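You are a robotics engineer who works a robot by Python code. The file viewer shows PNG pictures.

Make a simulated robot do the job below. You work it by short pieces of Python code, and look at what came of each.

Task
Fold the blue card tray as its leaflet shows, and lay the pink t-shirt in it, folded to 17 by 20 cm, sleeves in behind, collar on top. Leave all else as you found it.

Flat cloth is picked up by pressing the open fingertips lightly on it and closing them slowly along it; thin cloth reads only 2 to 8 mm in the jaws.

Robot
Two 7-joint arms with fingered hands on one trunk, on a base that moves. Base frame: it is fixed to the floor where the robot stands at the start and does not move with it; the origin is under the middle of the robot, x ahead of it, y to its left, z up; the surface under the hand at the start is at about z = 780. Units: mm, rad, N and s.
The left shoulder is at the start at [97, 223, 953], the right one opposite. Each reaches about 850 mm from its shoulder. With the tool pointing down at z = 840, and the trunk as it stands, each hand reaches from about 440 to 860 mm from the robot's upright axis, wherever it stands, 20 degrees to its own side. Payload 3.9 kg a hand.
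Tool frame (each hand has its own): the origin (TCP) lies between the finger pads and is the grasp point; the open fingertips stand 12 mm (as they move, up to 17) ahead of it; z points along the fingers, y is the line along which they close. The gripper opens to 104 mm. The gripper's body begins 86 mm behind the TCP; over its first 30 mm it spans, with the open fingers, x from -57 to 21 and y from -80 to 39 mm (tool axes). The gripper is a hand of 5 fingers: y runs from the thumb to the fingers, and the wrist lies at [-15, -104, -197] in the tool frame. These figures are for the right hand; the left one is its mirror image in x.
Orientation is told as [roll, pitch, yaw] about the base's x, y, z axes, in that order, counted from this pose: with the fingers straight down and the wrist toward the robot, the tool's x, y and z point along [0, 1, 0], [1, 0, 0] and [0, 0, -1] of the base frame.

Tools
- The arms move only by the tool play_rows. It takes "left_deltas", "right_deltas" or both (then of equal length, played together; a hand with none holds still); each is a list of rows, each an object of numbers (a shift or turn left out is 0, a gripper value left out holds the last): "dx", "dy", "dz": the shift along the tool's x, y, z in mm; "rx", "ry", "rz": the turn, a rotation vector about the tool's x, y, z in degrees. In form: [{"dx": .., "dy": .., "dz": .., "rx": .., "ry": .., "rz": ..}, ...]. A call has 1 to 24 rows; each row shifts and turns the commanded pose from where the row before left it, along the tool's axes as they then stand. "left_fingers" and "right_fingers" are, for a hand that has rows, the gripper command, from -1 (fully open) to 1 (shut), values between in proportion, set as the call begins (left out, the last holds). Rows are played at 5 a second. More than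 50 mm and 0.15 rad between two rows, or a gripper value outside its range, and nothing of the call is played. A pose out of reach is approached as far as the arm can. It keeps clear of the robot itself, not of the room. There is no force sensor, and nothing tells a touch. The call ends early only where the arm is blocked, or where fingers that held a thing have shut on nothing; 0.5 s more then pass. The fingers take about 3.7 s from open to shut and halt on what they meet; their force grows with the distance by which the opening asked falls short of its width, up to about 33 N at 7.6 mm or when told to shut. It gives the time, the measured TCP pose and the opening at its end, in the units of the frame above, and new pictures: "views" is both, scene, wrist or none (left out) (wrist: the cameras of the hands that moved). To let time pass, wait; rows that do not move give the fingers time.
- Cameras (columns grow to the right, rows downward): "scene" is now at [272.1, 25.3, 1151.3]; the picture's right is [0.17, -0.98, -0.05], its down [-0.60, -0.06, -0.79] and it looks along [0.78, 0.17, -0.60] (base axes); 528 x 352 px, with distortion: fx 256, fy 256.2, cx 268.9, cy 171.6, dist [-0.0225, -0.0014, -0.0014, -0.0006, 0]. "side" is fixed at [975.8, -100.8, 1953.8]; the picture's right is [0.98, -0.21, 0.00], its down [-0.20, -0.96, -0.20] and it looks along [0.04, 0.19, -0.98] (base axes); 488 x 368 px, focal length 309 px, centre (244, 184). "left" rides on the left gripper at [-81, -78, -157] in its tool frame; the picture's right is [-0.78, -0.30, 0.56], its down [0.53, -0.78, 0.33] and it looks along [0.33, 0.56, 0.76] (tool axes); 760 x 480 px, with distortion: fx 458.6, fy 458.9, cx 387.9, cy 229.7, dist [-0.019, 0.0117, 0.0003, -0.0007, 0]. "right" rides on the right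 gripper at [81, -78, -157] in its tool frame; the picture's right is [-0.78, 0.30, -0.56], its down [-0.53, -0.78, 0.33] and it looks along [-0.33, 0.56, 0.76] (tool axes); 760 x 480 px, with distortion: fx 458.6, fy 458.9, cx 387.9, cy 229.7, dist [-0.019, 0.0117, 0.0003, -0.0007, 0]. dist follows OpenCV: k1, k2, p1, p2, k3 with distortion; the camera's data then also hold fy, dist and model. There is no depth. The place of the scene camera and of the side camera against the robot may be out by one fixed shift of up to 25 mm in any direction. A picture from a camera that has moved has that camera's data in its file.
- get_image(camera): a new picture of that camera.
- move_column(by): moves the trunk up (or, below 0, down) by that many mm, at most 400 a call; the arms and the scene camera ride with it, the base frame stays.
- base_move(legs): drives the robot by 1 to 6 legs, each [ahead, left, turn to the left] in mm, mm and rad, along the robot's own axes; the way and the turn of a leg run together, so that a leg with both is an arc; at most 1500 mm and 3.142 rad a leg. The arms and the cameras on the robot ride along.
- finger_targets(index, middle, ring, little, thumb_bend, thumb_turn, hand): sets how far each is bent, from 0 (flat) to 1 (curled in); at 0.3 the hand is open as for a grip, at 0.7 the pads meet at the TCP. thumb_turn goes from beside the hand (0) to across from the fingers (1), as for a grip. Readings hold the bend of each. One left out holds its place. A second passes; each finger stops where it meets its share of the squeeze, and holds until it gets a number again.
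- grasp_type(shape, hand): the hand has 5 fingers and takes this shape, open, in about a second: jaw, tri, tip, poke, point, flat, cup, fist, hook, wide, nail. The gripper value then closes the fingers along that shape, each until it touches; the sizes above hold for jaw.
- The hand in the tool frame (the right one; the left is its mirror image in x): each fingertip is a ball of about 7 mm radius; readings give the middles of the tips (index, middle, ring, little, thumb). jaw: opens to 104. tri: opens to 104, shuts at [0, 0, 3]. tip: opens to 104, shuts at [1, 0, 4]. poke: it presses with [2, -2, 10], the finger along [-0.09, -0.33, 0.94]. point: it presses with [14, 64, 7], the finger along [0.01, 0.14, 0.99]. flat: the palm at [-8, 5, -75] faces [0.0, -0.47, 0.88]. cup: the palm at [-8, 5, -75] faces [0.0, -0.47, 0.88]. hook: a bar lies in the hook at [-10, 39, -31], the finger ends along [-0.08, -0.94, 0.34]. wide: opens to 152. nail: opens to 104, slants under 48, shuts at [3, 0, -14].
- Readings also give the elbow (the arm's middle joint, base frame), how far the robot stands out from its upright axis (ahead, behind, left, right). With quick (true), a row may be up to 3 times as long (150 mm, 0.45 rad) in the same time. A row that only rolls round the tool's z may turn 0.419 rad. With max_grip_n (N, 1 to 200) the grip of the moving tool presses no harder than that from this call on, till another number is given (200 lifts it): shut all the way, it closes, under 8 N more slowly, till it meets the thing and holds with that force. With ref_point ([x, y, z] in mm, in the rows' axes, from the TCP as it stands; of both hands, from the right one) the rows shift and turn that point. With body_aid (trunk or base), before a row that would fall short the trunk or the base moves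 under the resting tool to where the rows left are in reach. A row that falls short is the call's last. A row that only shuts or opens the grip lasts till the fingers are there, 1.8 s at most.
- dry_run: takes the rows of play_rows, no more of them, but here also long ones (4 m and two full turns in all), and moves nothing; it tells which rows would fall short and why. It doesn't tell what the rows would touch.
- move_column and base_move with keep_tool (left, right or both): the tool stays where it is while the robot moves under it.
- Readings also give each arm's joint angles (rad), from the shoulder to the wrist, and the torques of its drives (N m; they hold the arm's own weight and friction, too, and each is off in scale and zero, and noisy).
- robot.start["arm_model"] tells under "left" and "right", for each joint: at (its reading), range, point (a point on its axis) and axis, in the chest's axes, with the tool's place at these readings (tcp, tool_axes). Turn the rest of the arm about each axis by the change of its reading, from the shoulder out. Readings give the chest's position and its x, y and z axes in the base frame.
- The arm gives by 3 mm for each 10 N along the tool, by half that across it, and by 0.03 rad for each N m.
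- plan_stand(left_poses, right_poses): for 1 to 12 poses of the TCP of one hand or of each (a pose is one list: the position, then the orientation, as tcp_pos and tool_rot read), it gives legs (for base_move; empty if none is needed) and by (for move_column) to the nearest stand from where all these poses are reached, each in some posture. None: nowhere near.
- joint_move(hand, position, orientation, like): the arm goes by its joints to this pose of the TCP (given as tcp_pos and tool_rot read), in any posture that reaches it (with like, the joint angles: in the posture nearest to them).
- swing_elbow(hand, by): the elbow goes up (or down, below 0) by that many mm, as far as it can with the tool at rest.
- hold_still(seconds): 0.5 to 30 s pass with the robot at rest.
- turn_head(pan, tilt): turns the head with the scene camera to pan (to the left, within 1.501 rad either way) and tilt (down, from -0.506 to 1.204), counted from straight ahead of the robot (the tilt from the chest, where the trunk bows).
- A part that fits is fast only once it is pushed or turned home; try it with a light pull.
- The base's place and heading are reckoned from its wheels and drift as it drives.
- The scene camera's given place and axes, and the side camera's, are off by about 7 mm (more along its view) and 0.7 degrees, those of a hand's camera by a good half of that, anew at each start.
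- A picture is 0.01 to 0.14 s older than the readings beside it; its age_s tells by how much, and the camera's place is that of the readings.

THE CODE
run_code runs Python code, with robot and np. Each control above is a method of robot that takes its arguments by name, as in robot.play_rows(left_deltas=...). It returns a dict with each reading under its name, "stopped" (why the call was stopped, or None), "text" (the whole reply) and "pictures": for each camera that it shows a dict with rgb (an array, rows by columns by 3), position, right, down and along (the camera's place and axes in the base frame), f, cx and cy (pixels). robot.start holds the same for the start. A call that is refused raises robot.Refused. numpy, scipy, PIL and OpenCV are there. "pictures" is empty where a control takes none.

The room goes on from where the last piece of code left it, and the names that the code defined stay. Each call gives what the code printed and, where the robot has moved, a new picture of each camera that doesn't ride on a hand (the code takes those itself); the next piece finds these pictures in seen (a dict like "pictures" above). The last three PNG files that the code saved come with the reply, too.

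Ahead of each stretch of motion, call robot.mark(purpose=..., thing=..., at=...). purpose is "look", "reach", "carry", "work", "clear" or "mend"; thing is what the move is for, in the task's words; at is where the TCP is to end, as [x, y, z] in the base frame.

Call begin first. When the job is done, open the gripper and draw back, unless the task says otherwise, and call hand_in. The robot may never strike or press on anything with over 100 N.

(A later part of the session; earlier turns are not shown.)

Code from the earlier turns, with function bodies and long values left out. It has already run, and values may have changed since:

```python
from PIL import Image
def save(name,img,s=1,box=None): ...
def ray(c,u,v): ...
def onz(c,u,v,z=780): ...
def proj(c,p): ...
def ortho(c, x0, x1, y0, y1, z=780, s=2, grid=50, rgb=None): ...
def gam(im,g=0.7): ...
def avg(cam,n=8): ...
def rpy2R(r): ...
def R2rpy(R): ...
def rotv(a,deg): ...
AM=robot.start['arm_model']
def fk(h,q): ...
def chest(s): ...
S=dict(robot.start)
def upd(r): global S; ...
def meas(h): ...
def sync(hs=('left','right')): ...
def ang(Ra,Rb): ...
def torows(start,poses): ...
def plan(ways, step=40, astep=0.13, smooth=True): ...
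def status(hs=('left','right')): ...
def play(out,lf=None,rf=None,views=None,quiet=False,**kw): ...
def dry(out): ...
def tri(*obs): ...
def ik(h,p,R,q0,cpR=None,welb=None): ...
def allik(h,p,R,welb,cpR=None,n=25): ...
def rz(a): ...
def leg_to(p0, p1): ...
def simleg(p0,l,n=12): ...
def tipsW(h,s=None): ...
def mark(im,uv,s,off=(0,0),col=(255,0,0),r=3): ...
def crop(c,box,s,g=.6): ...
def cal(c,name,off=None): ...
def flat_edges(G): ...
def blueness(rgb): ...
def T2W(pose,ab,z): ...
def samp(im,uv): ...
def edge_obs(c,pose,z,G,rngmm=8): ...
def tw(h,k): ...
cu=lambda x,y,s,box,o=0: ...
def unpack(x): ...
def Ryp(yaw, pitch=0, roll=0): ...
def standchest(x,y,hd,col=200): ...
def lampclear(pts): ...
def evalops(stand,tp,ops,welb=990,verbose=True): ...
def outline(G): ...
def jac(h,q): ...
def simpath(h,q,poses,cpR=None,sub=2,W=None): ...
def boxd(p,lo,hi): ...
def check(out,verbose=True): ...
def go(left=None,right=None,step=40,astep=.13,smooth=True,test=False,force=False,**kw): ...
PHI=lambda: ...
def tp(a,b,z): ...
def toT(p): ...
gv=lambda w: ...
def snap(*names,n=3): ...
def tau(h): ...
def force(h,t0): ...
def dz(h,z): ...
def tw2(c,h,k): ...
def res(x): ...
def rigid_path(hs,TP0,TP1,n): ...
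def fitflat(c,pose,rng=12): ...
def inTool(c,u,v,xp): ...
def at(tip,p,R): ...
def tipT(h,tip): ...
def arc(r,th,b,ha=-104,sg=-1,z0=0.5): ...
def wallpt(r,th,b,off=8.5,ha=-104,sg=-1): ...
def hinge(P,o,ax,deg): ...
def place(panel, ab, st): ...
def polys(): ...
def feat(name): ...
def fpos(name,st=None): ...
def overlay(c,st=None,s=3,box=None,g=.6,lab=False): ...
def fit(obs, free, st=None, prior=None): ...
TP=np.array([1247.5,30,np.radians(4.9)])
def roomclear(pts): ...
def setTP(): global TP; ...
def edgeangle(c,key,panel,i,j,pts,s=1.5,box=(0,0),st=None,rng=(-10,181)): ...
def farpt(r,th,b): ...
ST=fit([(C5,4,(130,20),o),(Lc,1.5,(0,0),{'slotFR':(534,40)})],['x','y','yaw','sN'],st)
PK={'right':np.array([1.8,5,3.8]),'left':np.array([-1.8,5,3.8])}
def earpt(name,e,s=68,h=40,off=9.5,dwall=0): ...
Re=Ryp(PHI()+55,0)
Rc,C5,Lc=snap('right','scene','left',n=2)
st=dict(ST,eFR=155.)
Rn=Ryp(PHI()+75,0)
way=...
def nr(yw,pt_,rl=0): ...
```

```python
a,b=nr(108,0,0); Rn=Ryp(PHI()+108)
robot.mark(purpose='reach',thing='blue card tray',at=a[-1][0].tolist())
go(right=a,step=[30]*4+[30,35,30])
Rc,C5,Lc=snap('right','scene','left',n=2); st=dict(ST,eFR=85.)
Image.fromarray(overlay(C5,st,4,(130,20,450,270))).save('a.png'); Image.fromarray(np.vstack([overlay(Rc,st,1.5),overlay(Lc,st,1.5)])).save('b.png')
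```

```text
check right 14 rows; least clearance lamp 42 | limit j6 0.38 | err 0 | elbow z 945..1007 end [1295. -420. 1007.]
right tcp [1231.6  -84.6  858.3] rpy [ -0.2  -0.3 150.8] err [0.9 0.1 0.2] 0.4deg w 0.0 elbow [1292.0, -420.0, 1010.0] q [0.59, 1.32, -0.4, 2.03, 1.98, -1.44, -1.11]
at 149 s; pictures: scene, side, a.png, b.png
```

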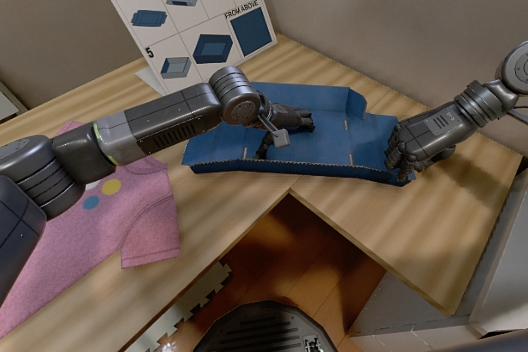

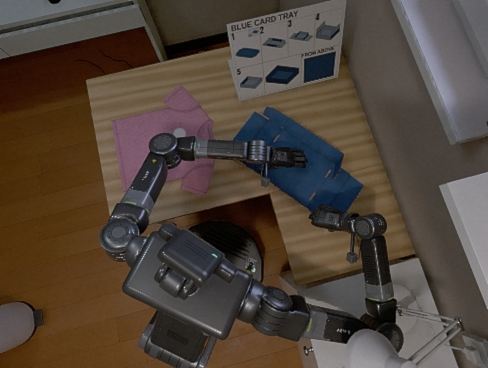

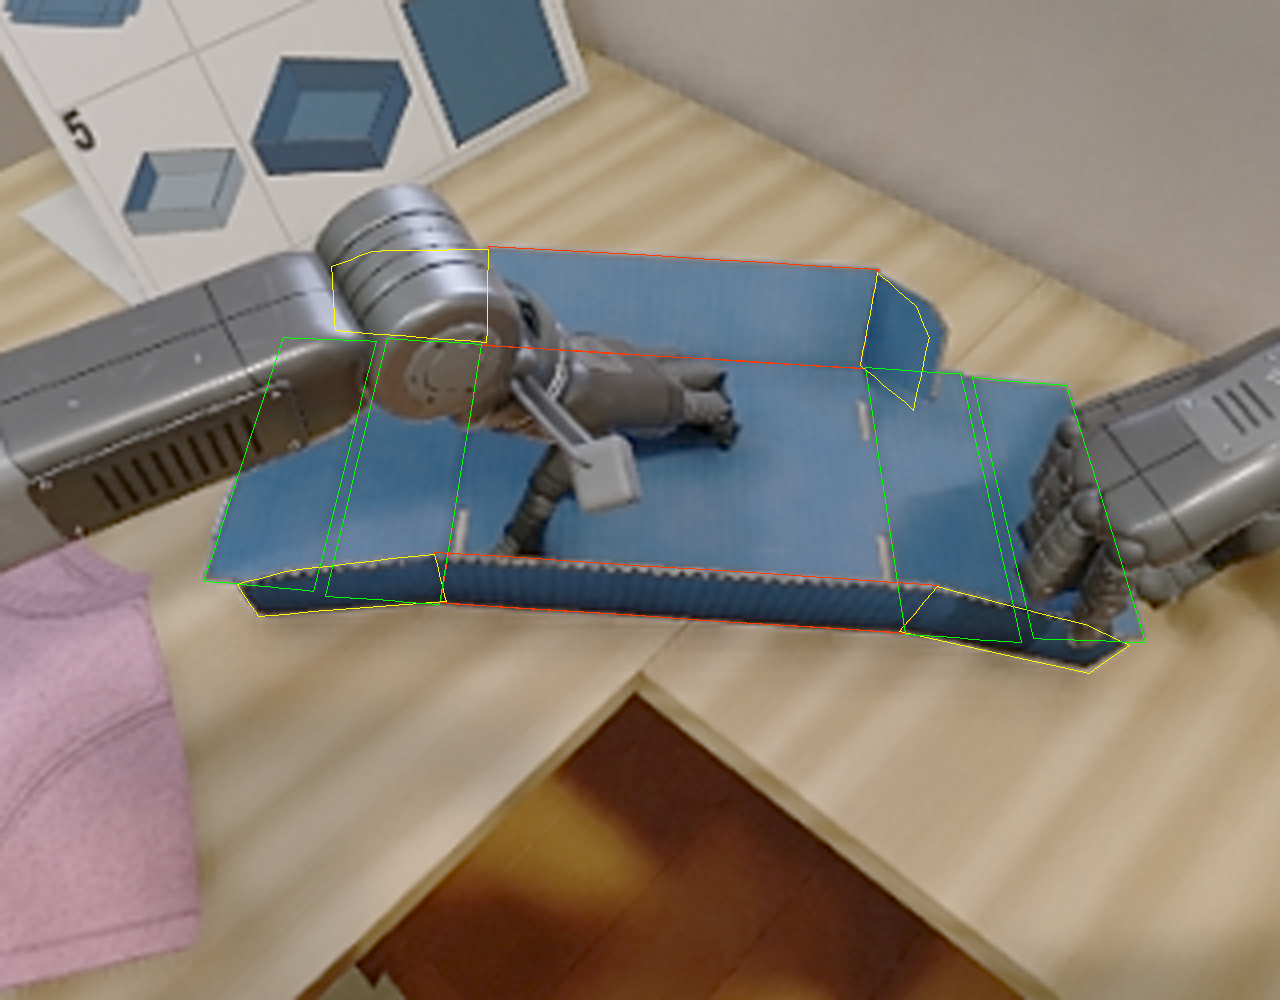

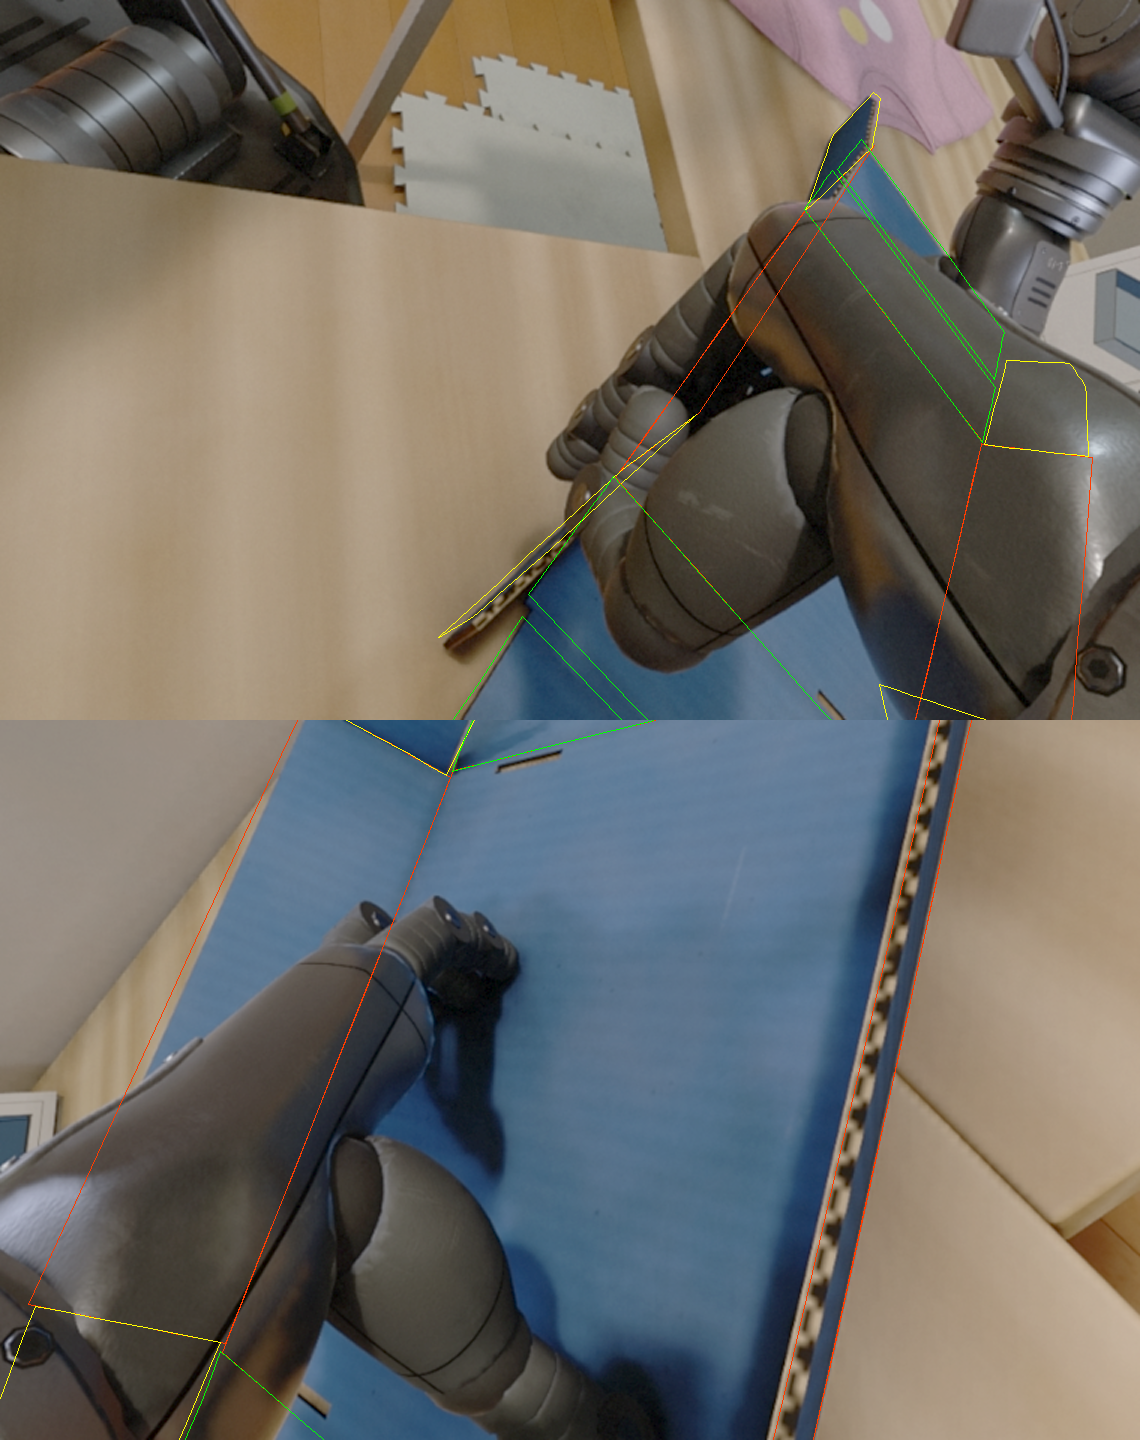

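```python
ST.update(eFR=72.,sN=76.)
way=[at(PK['right'],earpt('eNR',-21),Rn)]+[at(PK['right'],earpt('eNR',e,dwall=-6*min(1,max(0,e/90))),Rn) for e in np.arange(-3,166,14)]
robot.mark(purpose='work',thing='blue card tray',at=way[-1][0].tolist())
go(right=way,step=[20]+[22]*13); status(['left'])
C5=snap('scene',n=1); st=dict(ST,eNR=160.,sN=70.); Image.fromarray(overlay(C5,st,4,(130,20,450,270))).save('a.png')
way=[at(PK['right'],earpt('eNR',e,dwall=-6),Rn) for e in (142,117,92,68)]+[at(PK['right'],tp(-40,-185,100),Ryp(PHI()+98))]
robot.mark(purpose='clear',thing='blue card tray',at=way[-1][0].tolist())
go(right=way,step=30)
Rc,C5,Lc=snap('right','scene','left',n=2); st=dict(ST,eNR=75.)
Image.fromarray(overlay(C5,st,4,(130,20,450,270))).save('c.png'); Image.fromarray(overlay(Rc,st,1.5)).save('b.png')
```

```text
check right 16 rows; least clearance drawer 35 | limit j6 0.36 | err 0 | elbow z 927..999 end [1293. -281.  927.]
right tcp [1192.2   42.8  833.8] rpy [  0.   -0.2 150.7] err [0.8 0.4 0.4] 0.2deg w 0.0 elbow [1293.0, -281.0, 931.0] q [0.91, 0.84, -0.65, 1.85, 1.67, -1.55, -0.89]
left tcp [1171.4  156.1  775. ] rpy [ 0.3 -1.2 -5.6] err [ 1.9 -1.3  7.6] 1.3deg w 152.0 elbow [768.0, 246.0, 957.0] q [1.29, 0.21, -1.37, 1.5, 1.03, -0.99, 0.21]
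 check right 6 rows; least clearance drawer 44 | limit j6 0.36 | err 0 | elbow z 936..976 end [1310. -337.  976.]
right tcp [1315.5  -14.8  885.1] rpy [ -0.1  -0.1 140.8] err [ 1.   0.2 -0.1] 0.3deg w 0.0 elbow [1309.0, -337.0, 979.0] q [0.94, 1.06, -0.51, 1.65, 1.82, -1.64, -1.03]
at 155 s; pictures: scene, side, a.png, c.png, b.png
```

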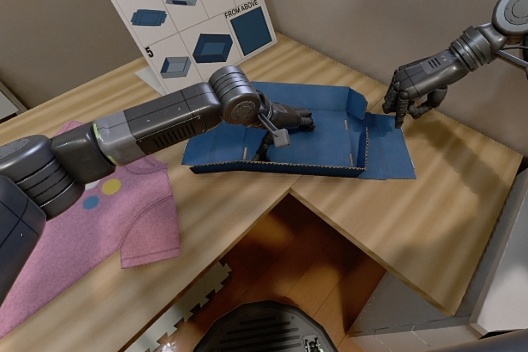

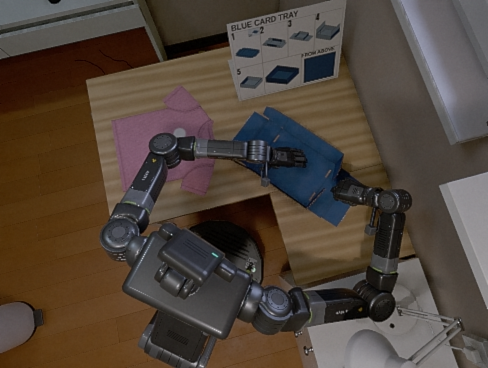

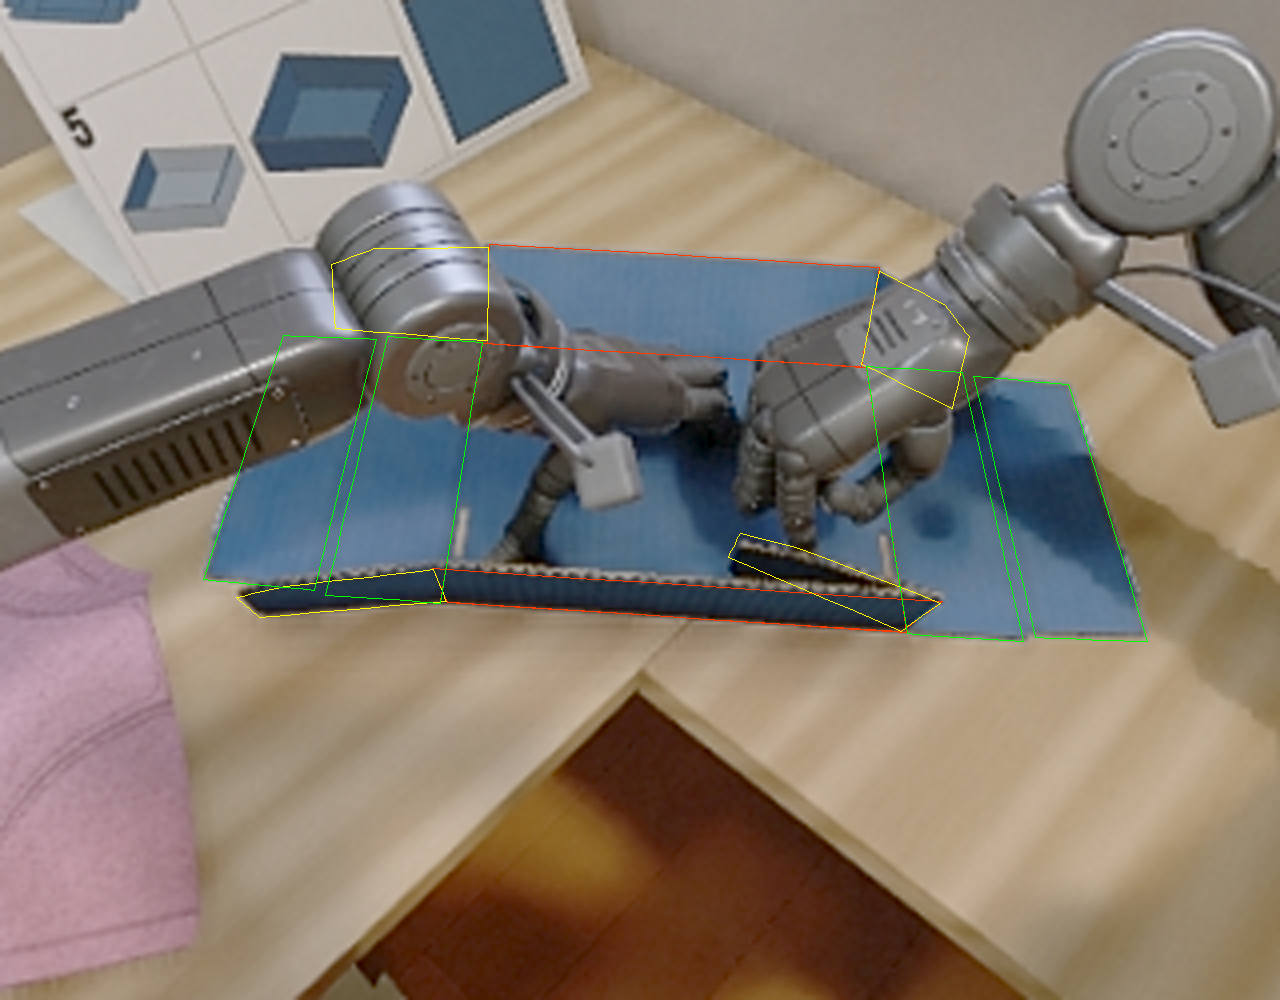

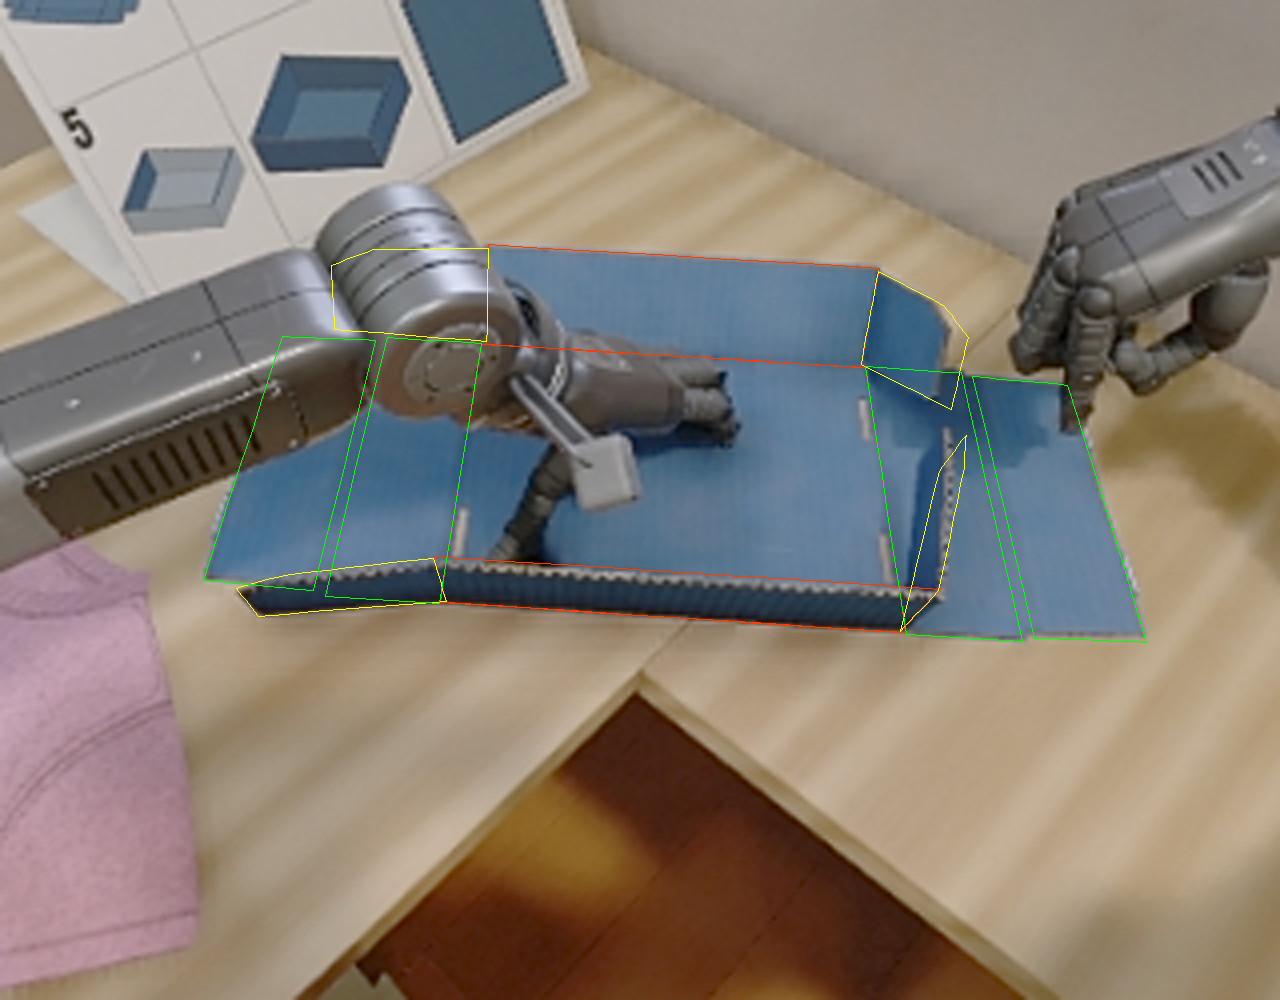

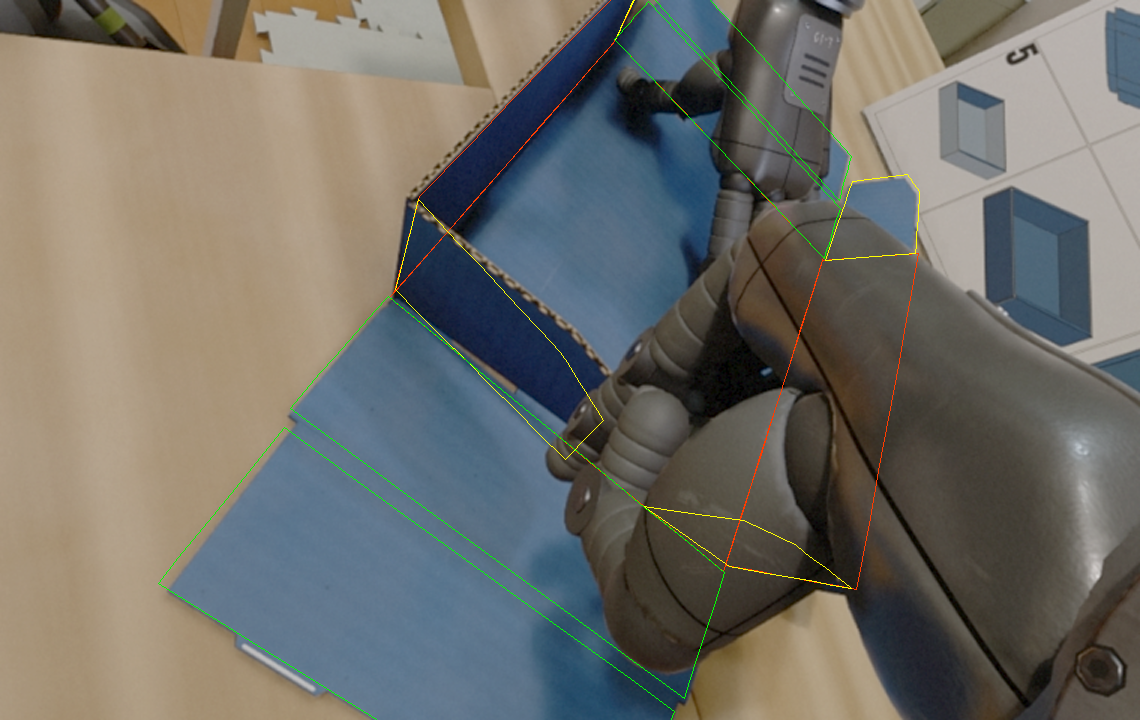

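```python
import inspect
P=snap('scene','left','right','side')
print(ST, TP)
status()
save('a.png',overlay(P['scene'],ST,4,(130,20,450,270)) if False else P['scene']['rgb'],2)
save('b.png',P['left']['rgb'],1.5)
save('c.png',P['right']['rgb'],1.5)
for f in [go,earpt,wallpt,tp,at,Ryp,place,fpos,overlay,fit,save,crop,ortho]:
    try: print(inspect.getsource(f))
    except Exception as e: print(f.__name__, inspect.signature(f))
```

```text
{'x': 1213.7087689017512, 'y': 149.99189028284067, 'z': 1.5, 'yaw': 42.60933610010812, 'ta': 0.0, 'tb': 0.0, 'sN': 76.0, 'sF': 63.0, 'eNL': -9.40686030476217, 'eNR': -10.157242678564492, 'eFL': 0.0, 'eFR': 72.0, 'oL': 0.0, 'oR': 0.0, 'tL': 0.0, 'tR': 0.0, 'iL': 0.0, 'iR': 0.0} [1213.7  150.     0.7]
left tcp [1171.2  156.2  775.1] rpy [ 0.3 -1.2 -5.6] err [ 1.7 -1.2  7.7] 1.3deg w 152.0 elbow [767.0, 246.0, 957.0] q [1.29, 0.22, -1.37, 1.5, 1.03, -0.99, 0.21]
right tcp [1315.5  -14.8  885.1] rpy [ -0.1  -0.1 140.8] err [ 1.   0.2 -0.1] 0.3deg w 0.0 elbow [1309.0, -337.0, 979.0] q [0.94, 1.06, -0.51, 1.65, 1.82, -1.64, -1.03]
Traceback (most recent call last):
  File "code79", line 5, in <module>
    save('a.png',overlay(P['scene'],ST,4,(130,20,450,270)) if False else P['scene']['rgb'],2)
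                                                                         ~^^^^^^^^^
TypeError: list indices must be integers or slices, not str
at 155 s; pictures: none, as the robot has not moved
```

```python
cs,cl,cr,cd=P
print(type(cs), cs.keys() if hasattr(cs,'keys') else '')
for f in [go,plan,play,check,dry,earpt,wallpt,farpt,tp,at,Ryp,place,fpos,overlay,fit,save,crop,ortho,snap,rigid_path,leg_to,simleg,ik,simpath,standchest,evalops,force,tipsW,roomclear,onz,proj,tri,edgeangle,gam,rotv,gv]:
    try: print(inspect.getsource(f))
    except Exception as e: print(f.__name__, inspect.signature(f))
save('a.png',cs['rgb'],2)
save('b.png',cl['rgb'],1.5)
save('c.png',cr['rgb'],1.5)
```

```text
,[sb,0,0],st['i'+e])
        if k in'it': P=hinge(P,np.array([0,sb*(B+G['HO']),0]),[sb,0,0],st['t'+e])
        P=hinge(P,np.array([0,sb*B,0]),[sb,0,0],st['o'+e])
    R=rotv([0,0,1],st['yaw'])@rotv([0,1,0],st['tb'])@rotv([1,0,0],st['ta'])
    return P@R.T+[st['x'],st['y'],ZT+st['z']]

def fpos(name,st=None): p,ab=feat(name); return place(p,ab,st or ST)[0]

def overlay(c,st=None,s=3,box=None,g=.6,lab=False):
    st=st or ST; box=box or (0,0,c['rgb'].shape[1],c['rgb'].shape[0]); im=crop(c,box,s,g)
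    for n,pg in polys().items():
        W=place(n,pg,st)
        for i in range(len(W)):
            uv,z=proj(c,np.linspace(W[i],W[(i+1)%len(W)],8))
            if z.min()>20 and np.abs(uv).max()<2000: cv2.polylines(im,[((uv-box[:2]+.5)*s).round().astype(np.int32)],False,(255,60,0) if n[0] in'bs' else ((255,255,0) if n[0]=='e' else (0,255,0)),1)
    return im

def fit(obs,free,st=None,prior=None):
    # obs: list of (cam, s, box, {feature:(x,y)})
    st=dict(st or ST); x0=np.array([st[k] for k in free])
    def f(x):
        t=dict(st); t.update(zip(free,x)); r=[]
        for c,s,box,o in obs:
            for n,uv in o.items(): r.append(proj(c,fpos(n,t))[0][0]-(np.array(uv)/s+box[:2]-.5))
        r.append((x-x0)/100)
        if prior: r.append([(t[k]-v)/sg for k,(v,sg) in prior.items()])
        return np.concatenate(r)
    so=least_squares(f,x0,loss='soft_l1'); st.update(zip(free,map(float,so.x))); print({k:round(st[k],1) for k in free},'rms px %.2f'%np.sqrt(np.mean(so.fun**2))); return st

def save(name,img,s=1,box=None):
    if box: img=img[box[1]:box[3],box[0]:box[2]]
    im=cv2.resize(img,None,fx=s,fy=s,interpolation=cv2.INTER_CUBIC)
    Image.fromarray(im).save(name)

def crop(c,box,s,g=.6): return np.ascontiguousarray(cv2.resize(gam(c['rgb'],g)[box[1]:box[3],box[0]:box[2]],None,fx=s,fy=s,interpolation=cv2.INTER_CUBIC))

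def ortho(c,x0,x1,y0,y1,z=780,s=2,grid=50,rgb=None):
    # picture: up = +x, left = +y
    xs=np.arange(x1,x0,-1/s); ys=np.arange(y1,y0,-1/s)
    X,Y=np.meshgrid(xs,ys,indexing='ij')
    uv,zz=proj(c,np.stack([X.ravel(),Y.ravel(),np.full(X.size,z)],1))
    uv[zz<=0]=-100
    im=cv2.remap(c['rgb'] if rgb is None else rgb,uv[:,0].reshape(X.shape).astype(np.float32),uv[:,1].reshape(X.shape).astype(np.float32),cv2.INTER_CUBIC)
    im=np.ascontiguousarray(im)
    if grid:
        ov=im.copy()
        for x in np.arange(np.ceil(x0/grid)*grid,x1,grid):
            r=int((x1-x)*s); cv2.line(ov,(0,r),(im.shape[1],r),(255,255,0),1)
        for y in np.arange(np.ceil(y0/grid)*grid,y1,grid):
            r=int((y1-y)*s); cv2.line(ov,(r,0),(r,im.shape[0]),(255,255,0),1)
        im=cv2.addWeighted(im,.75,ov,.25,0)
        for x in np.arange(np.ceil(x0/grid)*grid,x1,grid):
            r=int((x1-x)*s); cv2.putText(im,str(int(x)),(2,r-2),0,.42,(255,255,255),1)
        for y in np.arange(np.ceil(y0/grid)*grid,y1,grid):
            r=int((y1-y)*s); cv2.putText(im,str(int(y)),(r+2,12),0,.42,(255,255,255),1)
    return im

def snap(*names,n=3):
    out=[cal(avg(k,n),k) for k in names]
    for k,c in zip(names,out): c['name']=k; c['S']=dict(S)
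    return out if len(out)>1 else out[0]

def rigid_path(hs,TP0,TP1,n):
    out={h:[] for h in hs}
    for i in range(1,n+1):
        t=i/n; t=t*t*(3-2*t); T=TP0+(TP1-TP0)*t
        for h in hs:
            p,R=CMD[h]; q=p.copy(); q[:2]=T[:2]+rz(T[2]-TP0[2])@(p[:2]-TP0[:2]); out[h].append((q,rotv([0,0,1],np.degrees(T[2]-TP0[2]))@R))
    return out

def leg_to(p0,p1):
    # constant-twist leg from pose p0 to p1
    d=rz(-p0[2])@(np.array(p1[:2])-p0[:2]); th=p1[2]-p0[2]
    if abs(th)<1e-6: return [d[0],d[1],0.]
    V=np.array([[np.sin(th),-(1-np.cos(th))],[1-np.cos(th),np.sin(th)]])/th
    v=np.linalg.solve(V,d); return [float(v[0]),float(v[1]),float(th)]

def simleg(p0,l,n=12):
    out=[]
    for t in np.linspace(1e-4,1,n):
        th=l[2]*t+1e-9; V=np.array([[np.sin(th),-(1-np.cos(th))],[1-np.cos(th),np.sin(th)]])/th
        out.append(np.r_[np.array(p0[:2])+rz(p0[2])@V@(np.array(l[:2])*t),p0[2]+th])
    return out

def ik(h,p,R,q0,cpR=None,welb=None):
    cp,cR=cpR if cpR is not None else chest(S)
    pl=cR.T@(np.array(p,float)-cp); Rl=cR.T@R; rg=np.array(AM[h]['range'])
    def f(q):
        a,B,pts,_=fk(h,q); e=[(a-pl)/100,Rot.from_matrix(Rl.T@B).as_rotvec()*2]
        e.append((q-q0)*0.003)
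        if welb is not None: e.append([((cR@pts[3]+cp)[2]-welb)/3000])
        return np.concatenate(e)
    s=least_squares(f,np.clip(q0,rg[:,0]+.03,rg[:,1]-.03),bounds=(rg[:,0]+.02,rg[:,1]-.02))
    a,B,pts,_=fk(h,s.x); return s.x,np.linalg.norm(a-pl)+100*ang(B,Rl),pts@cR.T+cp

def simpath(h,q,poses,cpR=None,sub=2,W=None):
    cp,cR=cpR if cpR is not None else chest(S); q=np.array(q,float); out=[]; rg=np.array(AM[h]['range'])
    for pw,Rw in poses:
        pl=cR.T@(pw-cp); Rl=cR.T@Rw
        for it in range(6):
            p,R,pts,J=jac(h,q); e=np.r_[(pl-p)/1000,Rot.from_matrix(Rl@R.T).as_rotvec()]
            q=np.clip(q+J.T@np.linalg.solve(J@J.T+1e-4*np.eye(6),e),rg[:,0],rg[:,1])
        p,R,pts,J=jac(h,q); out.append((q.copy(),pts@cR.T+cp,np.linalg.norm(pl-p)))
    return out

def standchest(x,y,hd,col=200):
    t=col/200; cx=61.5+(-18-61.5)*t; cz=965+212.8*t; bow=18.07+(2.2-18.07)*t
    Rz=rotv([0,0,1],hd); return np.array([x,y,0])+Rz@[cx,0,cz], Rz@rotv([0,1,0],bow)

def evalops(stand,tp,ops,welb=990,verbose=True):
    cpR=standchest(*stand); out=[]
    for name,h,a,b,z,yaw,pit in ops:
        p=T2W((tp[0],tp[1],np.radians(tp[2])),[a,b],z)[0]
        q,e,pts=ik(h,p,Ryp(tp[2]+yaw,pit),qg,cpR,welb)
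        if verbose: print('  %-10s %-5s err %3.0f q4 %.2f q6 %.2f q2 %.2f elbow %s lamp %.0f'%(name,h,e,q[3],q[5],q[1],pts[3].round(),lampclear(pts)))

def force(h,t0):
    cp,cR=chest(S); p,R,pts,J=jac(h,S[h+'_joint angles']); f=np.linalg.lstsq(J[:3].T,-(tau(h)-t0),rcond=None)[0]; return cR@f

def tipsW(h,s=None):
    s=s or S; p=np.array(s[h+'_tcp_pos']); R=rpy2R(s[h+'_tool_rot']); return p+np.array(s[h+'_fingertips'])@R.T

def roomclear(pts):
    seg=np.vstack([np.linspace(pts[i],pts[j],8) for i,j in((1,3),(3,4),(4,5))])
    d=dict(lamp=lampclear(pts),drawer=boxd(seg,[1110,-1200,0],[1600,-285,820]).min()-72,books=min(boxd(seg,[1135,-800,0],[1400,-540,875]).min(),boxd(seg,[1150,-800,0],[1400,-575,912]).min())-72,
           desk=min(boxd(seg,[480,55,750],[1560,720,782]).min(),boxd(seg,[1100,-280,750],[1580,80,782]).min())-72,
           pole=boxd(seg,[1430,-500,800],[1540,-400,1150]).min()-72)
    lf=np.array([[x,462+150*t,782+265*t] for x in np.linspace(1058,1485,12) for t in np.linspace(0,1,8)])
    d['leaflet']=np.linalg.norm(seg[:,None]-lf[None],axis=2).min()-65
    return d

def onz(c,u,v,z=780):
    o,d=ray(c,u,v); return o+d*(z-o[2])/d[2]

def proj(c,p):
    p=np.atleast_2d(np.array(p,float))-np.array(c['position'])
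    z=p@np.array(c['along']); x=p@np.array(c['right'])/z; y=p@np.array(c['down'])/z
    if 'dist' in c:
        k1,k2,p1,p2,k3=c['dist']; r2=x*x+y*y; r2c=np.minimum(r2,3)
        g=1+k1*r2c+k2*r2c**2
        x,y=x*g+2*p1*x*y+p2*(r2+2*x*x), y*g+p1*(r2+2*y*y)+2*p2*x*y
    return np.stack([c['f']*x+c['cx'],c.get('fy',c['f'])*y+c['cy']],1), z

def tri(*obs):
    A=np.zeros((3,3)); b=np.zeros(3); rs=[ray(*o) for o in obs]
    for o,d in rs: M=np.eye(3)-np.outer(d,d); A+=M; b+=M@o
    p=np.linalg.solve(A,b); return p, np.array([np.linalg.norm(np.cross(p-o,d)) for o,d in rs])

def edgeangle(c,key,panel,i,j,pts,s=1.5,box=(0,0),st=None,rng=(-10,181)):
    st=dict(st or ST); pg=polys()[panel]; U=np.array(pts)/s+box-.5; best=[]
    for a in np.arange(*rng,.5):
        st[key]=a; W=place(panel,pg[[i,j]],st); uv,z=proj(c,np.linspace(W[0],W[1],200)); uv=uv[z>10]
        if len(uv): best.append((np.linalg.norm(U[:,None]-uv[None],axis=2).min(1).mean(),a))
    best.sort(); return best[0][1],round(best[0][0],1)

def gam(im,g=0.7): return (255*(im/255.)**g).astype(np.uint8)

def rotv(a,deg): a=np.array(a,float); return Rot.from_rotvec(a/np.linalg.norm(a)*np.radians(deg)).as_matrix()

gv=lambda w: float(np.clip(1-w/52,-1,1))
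at 155 s; pictures: a.png, b.png, c.png
```

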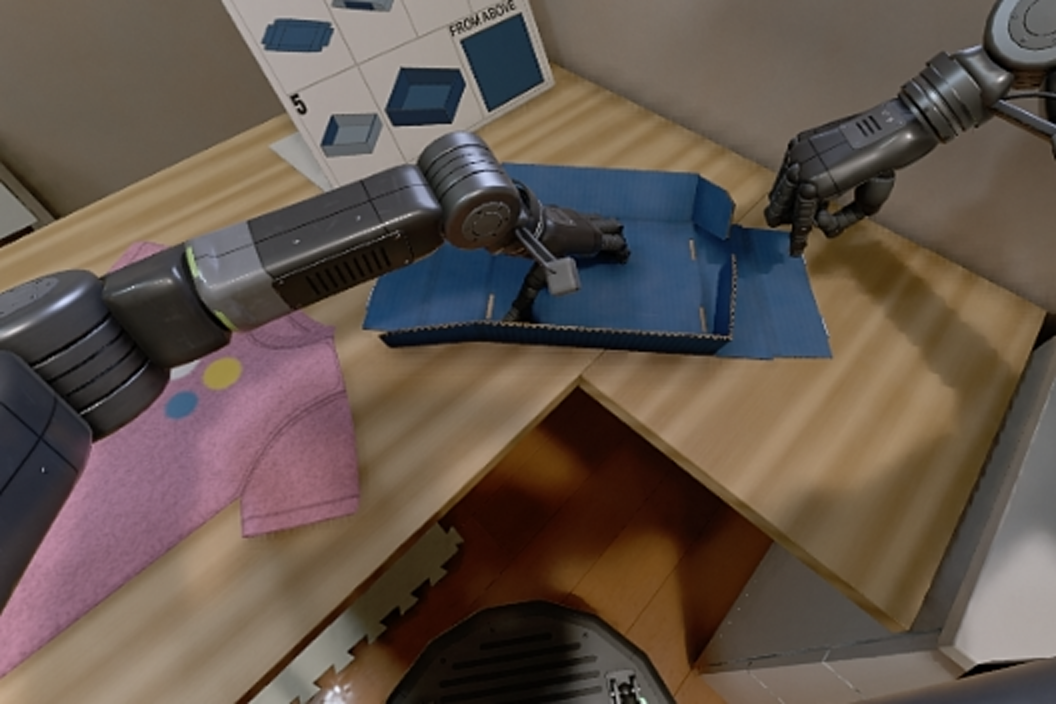

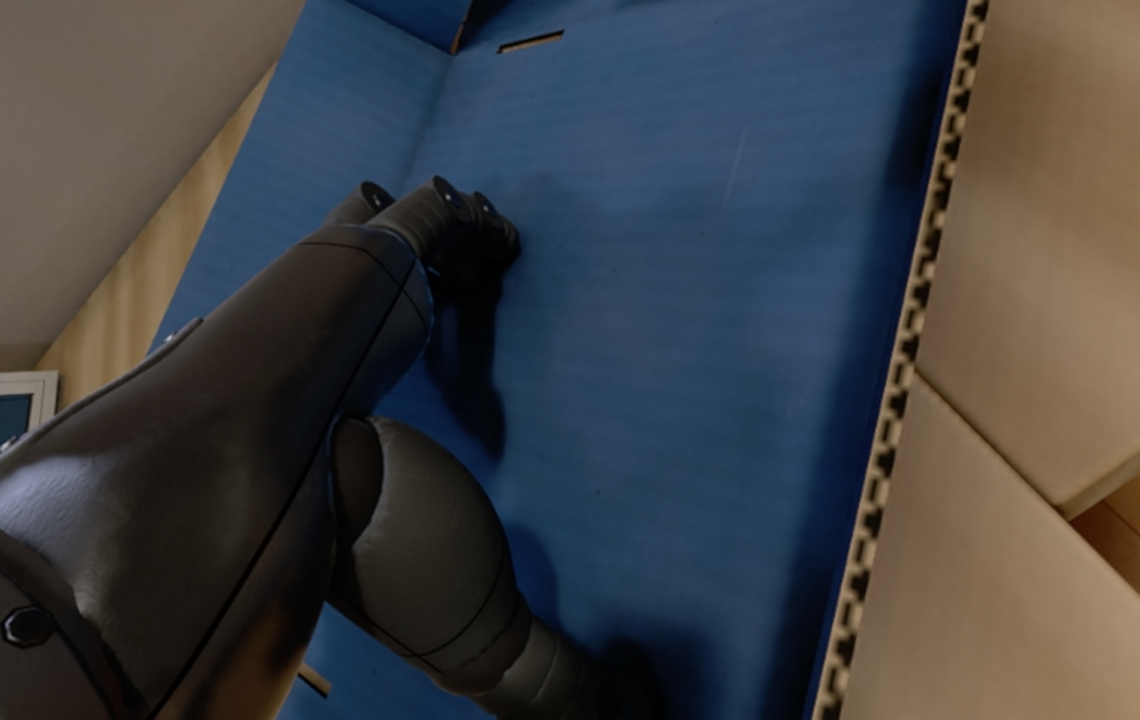

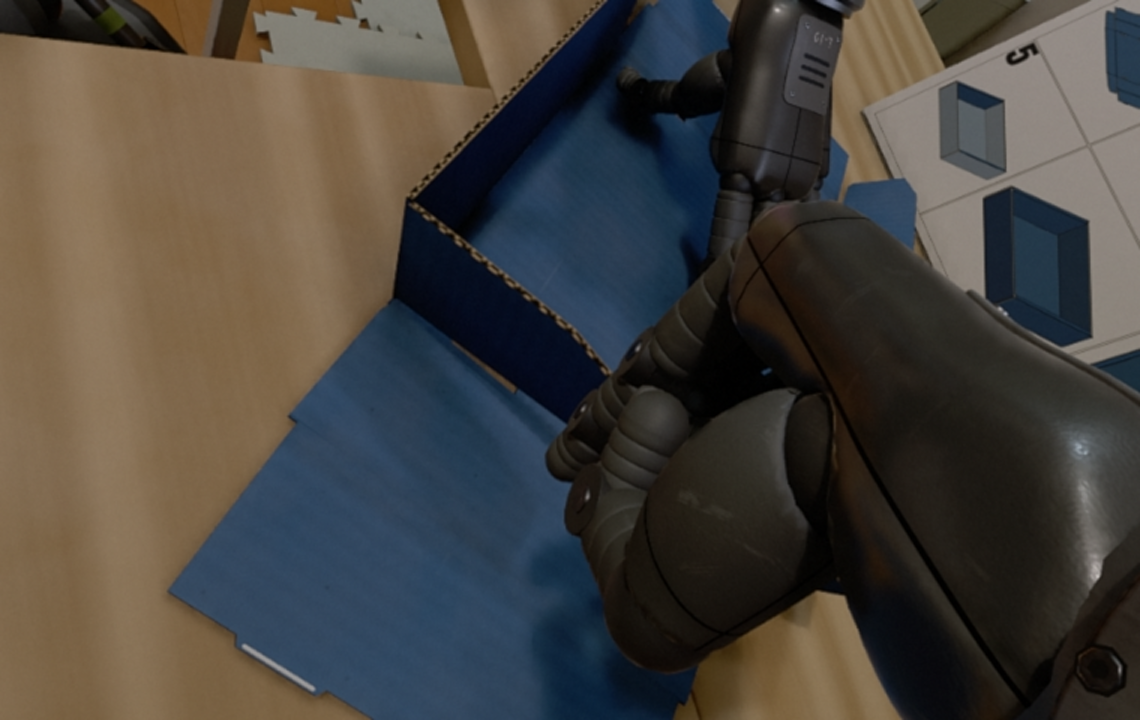

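```python
import time
ST.update(eNR=82,eFR=75)
print(np.array(S['left_fingertips']), S.get('left_finger bends'), [k for k in S if 'left' in k])
print(np.round(AM['left']['range'],2).tolist())
Image.fromarray(overlay(cs,ST,4,(130,20,450,270))).save('a.png')
Image.fromarray(overlay(cr,ST,1.5)).save('b.png')
Image.fromarray(overlay(cd,ST,6,(210,40,400,210))).save('c.png')
ph=PHI()
for nm,h,a,b,z,yw,pt in [('hold','right',0,-55,-14,35,0),('hold','right',0,-45,-14,20,0),('hold','right',0,-45,-14,0,0),('tip','right',55,-20,45,20,0),
   ('under','left',-30,355,-8,-90,0),('under','left',-30,355,-8,-75,0),('up','left',0,220,100,-90,0),('pinch','left',0,123,28,-90,0),('earF','left',140,190,40,-60,15),('earN','left',-140,190,40,-60,15),('earN2','left',-85,57,40,-60,15)]:
    q,e,pts=ik(h,tp(a,b,z),Ryp(ph+yw,pt),np.array(S[h+'_joint angles']),None,990)
    print(nm,h,yw,'err %.0f'%e,q.round(2),pts[3].round(),{k:int(v) for k,v in roomclear(pts).items() if v<80})
```

```text
[[ -5.7  82.9 -14.2]
 [ 11.2  83.5 -12.6]
 [ 27.8  82.7 -17. ]
 [ 45.9  78.2 -38. ]
 [ -0.7 -84.8 -16. ]] None ['left_tcp_pos', 'left_tool_rot', 'left_width', 'left_shape', 'left_bend', 'left_fingertips', 'left_joint angles', 'left_joint torques', 'left_elbow', 'trunk travel left (down, up)', "left joints allow a turn about the tool's z of"]
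[[-1.15, 2.97], [-0.4, 2.57], [-2.57, 2.57], [0.03, 2.51], [-2.86, 2.86], [-2.01, 2.01], [-3.0, 3.0]]
hold right 35 err 0 [ 1.2  1.  -1.3  1.9  0.9 -1.   0.7] [1319. -288.  989.] {'lamp': 69}
hold right 20 err 0 [ 1.2  0.9 -1.4  1.9  0.7 -1.1  1.1] [1318. -265.  989.] {'lamp': 75}
hold right 0 err 0 [ 1.3  0.8 -1.5  2.   0.6 -1.4  1.4] [1314. -234.  989.] {}
tip right 20 err 0 [ 1.3  0.8 -1.2  1.8  0.8 -1.3  0.8] [1311. -218.  989.] {}
under left -90 err 0 [ 1.3  0.6 -1.2  0.9  1.9 -1.5 -1.5] [661. 282. 990.] {}
under left -75 err 0 [ 1.3  0.7 -1.2  1.1  1.9 -1.3 -1.2] [626. 283. 990.] {}
up left -90 err 0 [ 1.4  0.3 -0.8  1.1  1.6 -1.7 -1.1] [749. 263. 990.] {}
pinch left -90 err 0 [ 1.4  0.2 -1.2  1.   1.7 -1.3 -1.1] [778. 250. 990.] {}
earF left -60 err 3 [ 1.5 -0.1 -0.5  0.1  1.4 -1.2 -1.4] [ 849.  214. 1029.] {'leaflet': 54}
earN left -60 err 0 [ 1.2  0.9 -1.3  2.   1.5 -0.7 -0.3] [539. 267. 990.] {}
earN2 left -60 err 0 [ 1.4  0.5 -1.5  1.8  1.2 -0.7  0.1] [681. 280. 990.] {}
at 155 s; pictures: a.png, b.png, c.png
```

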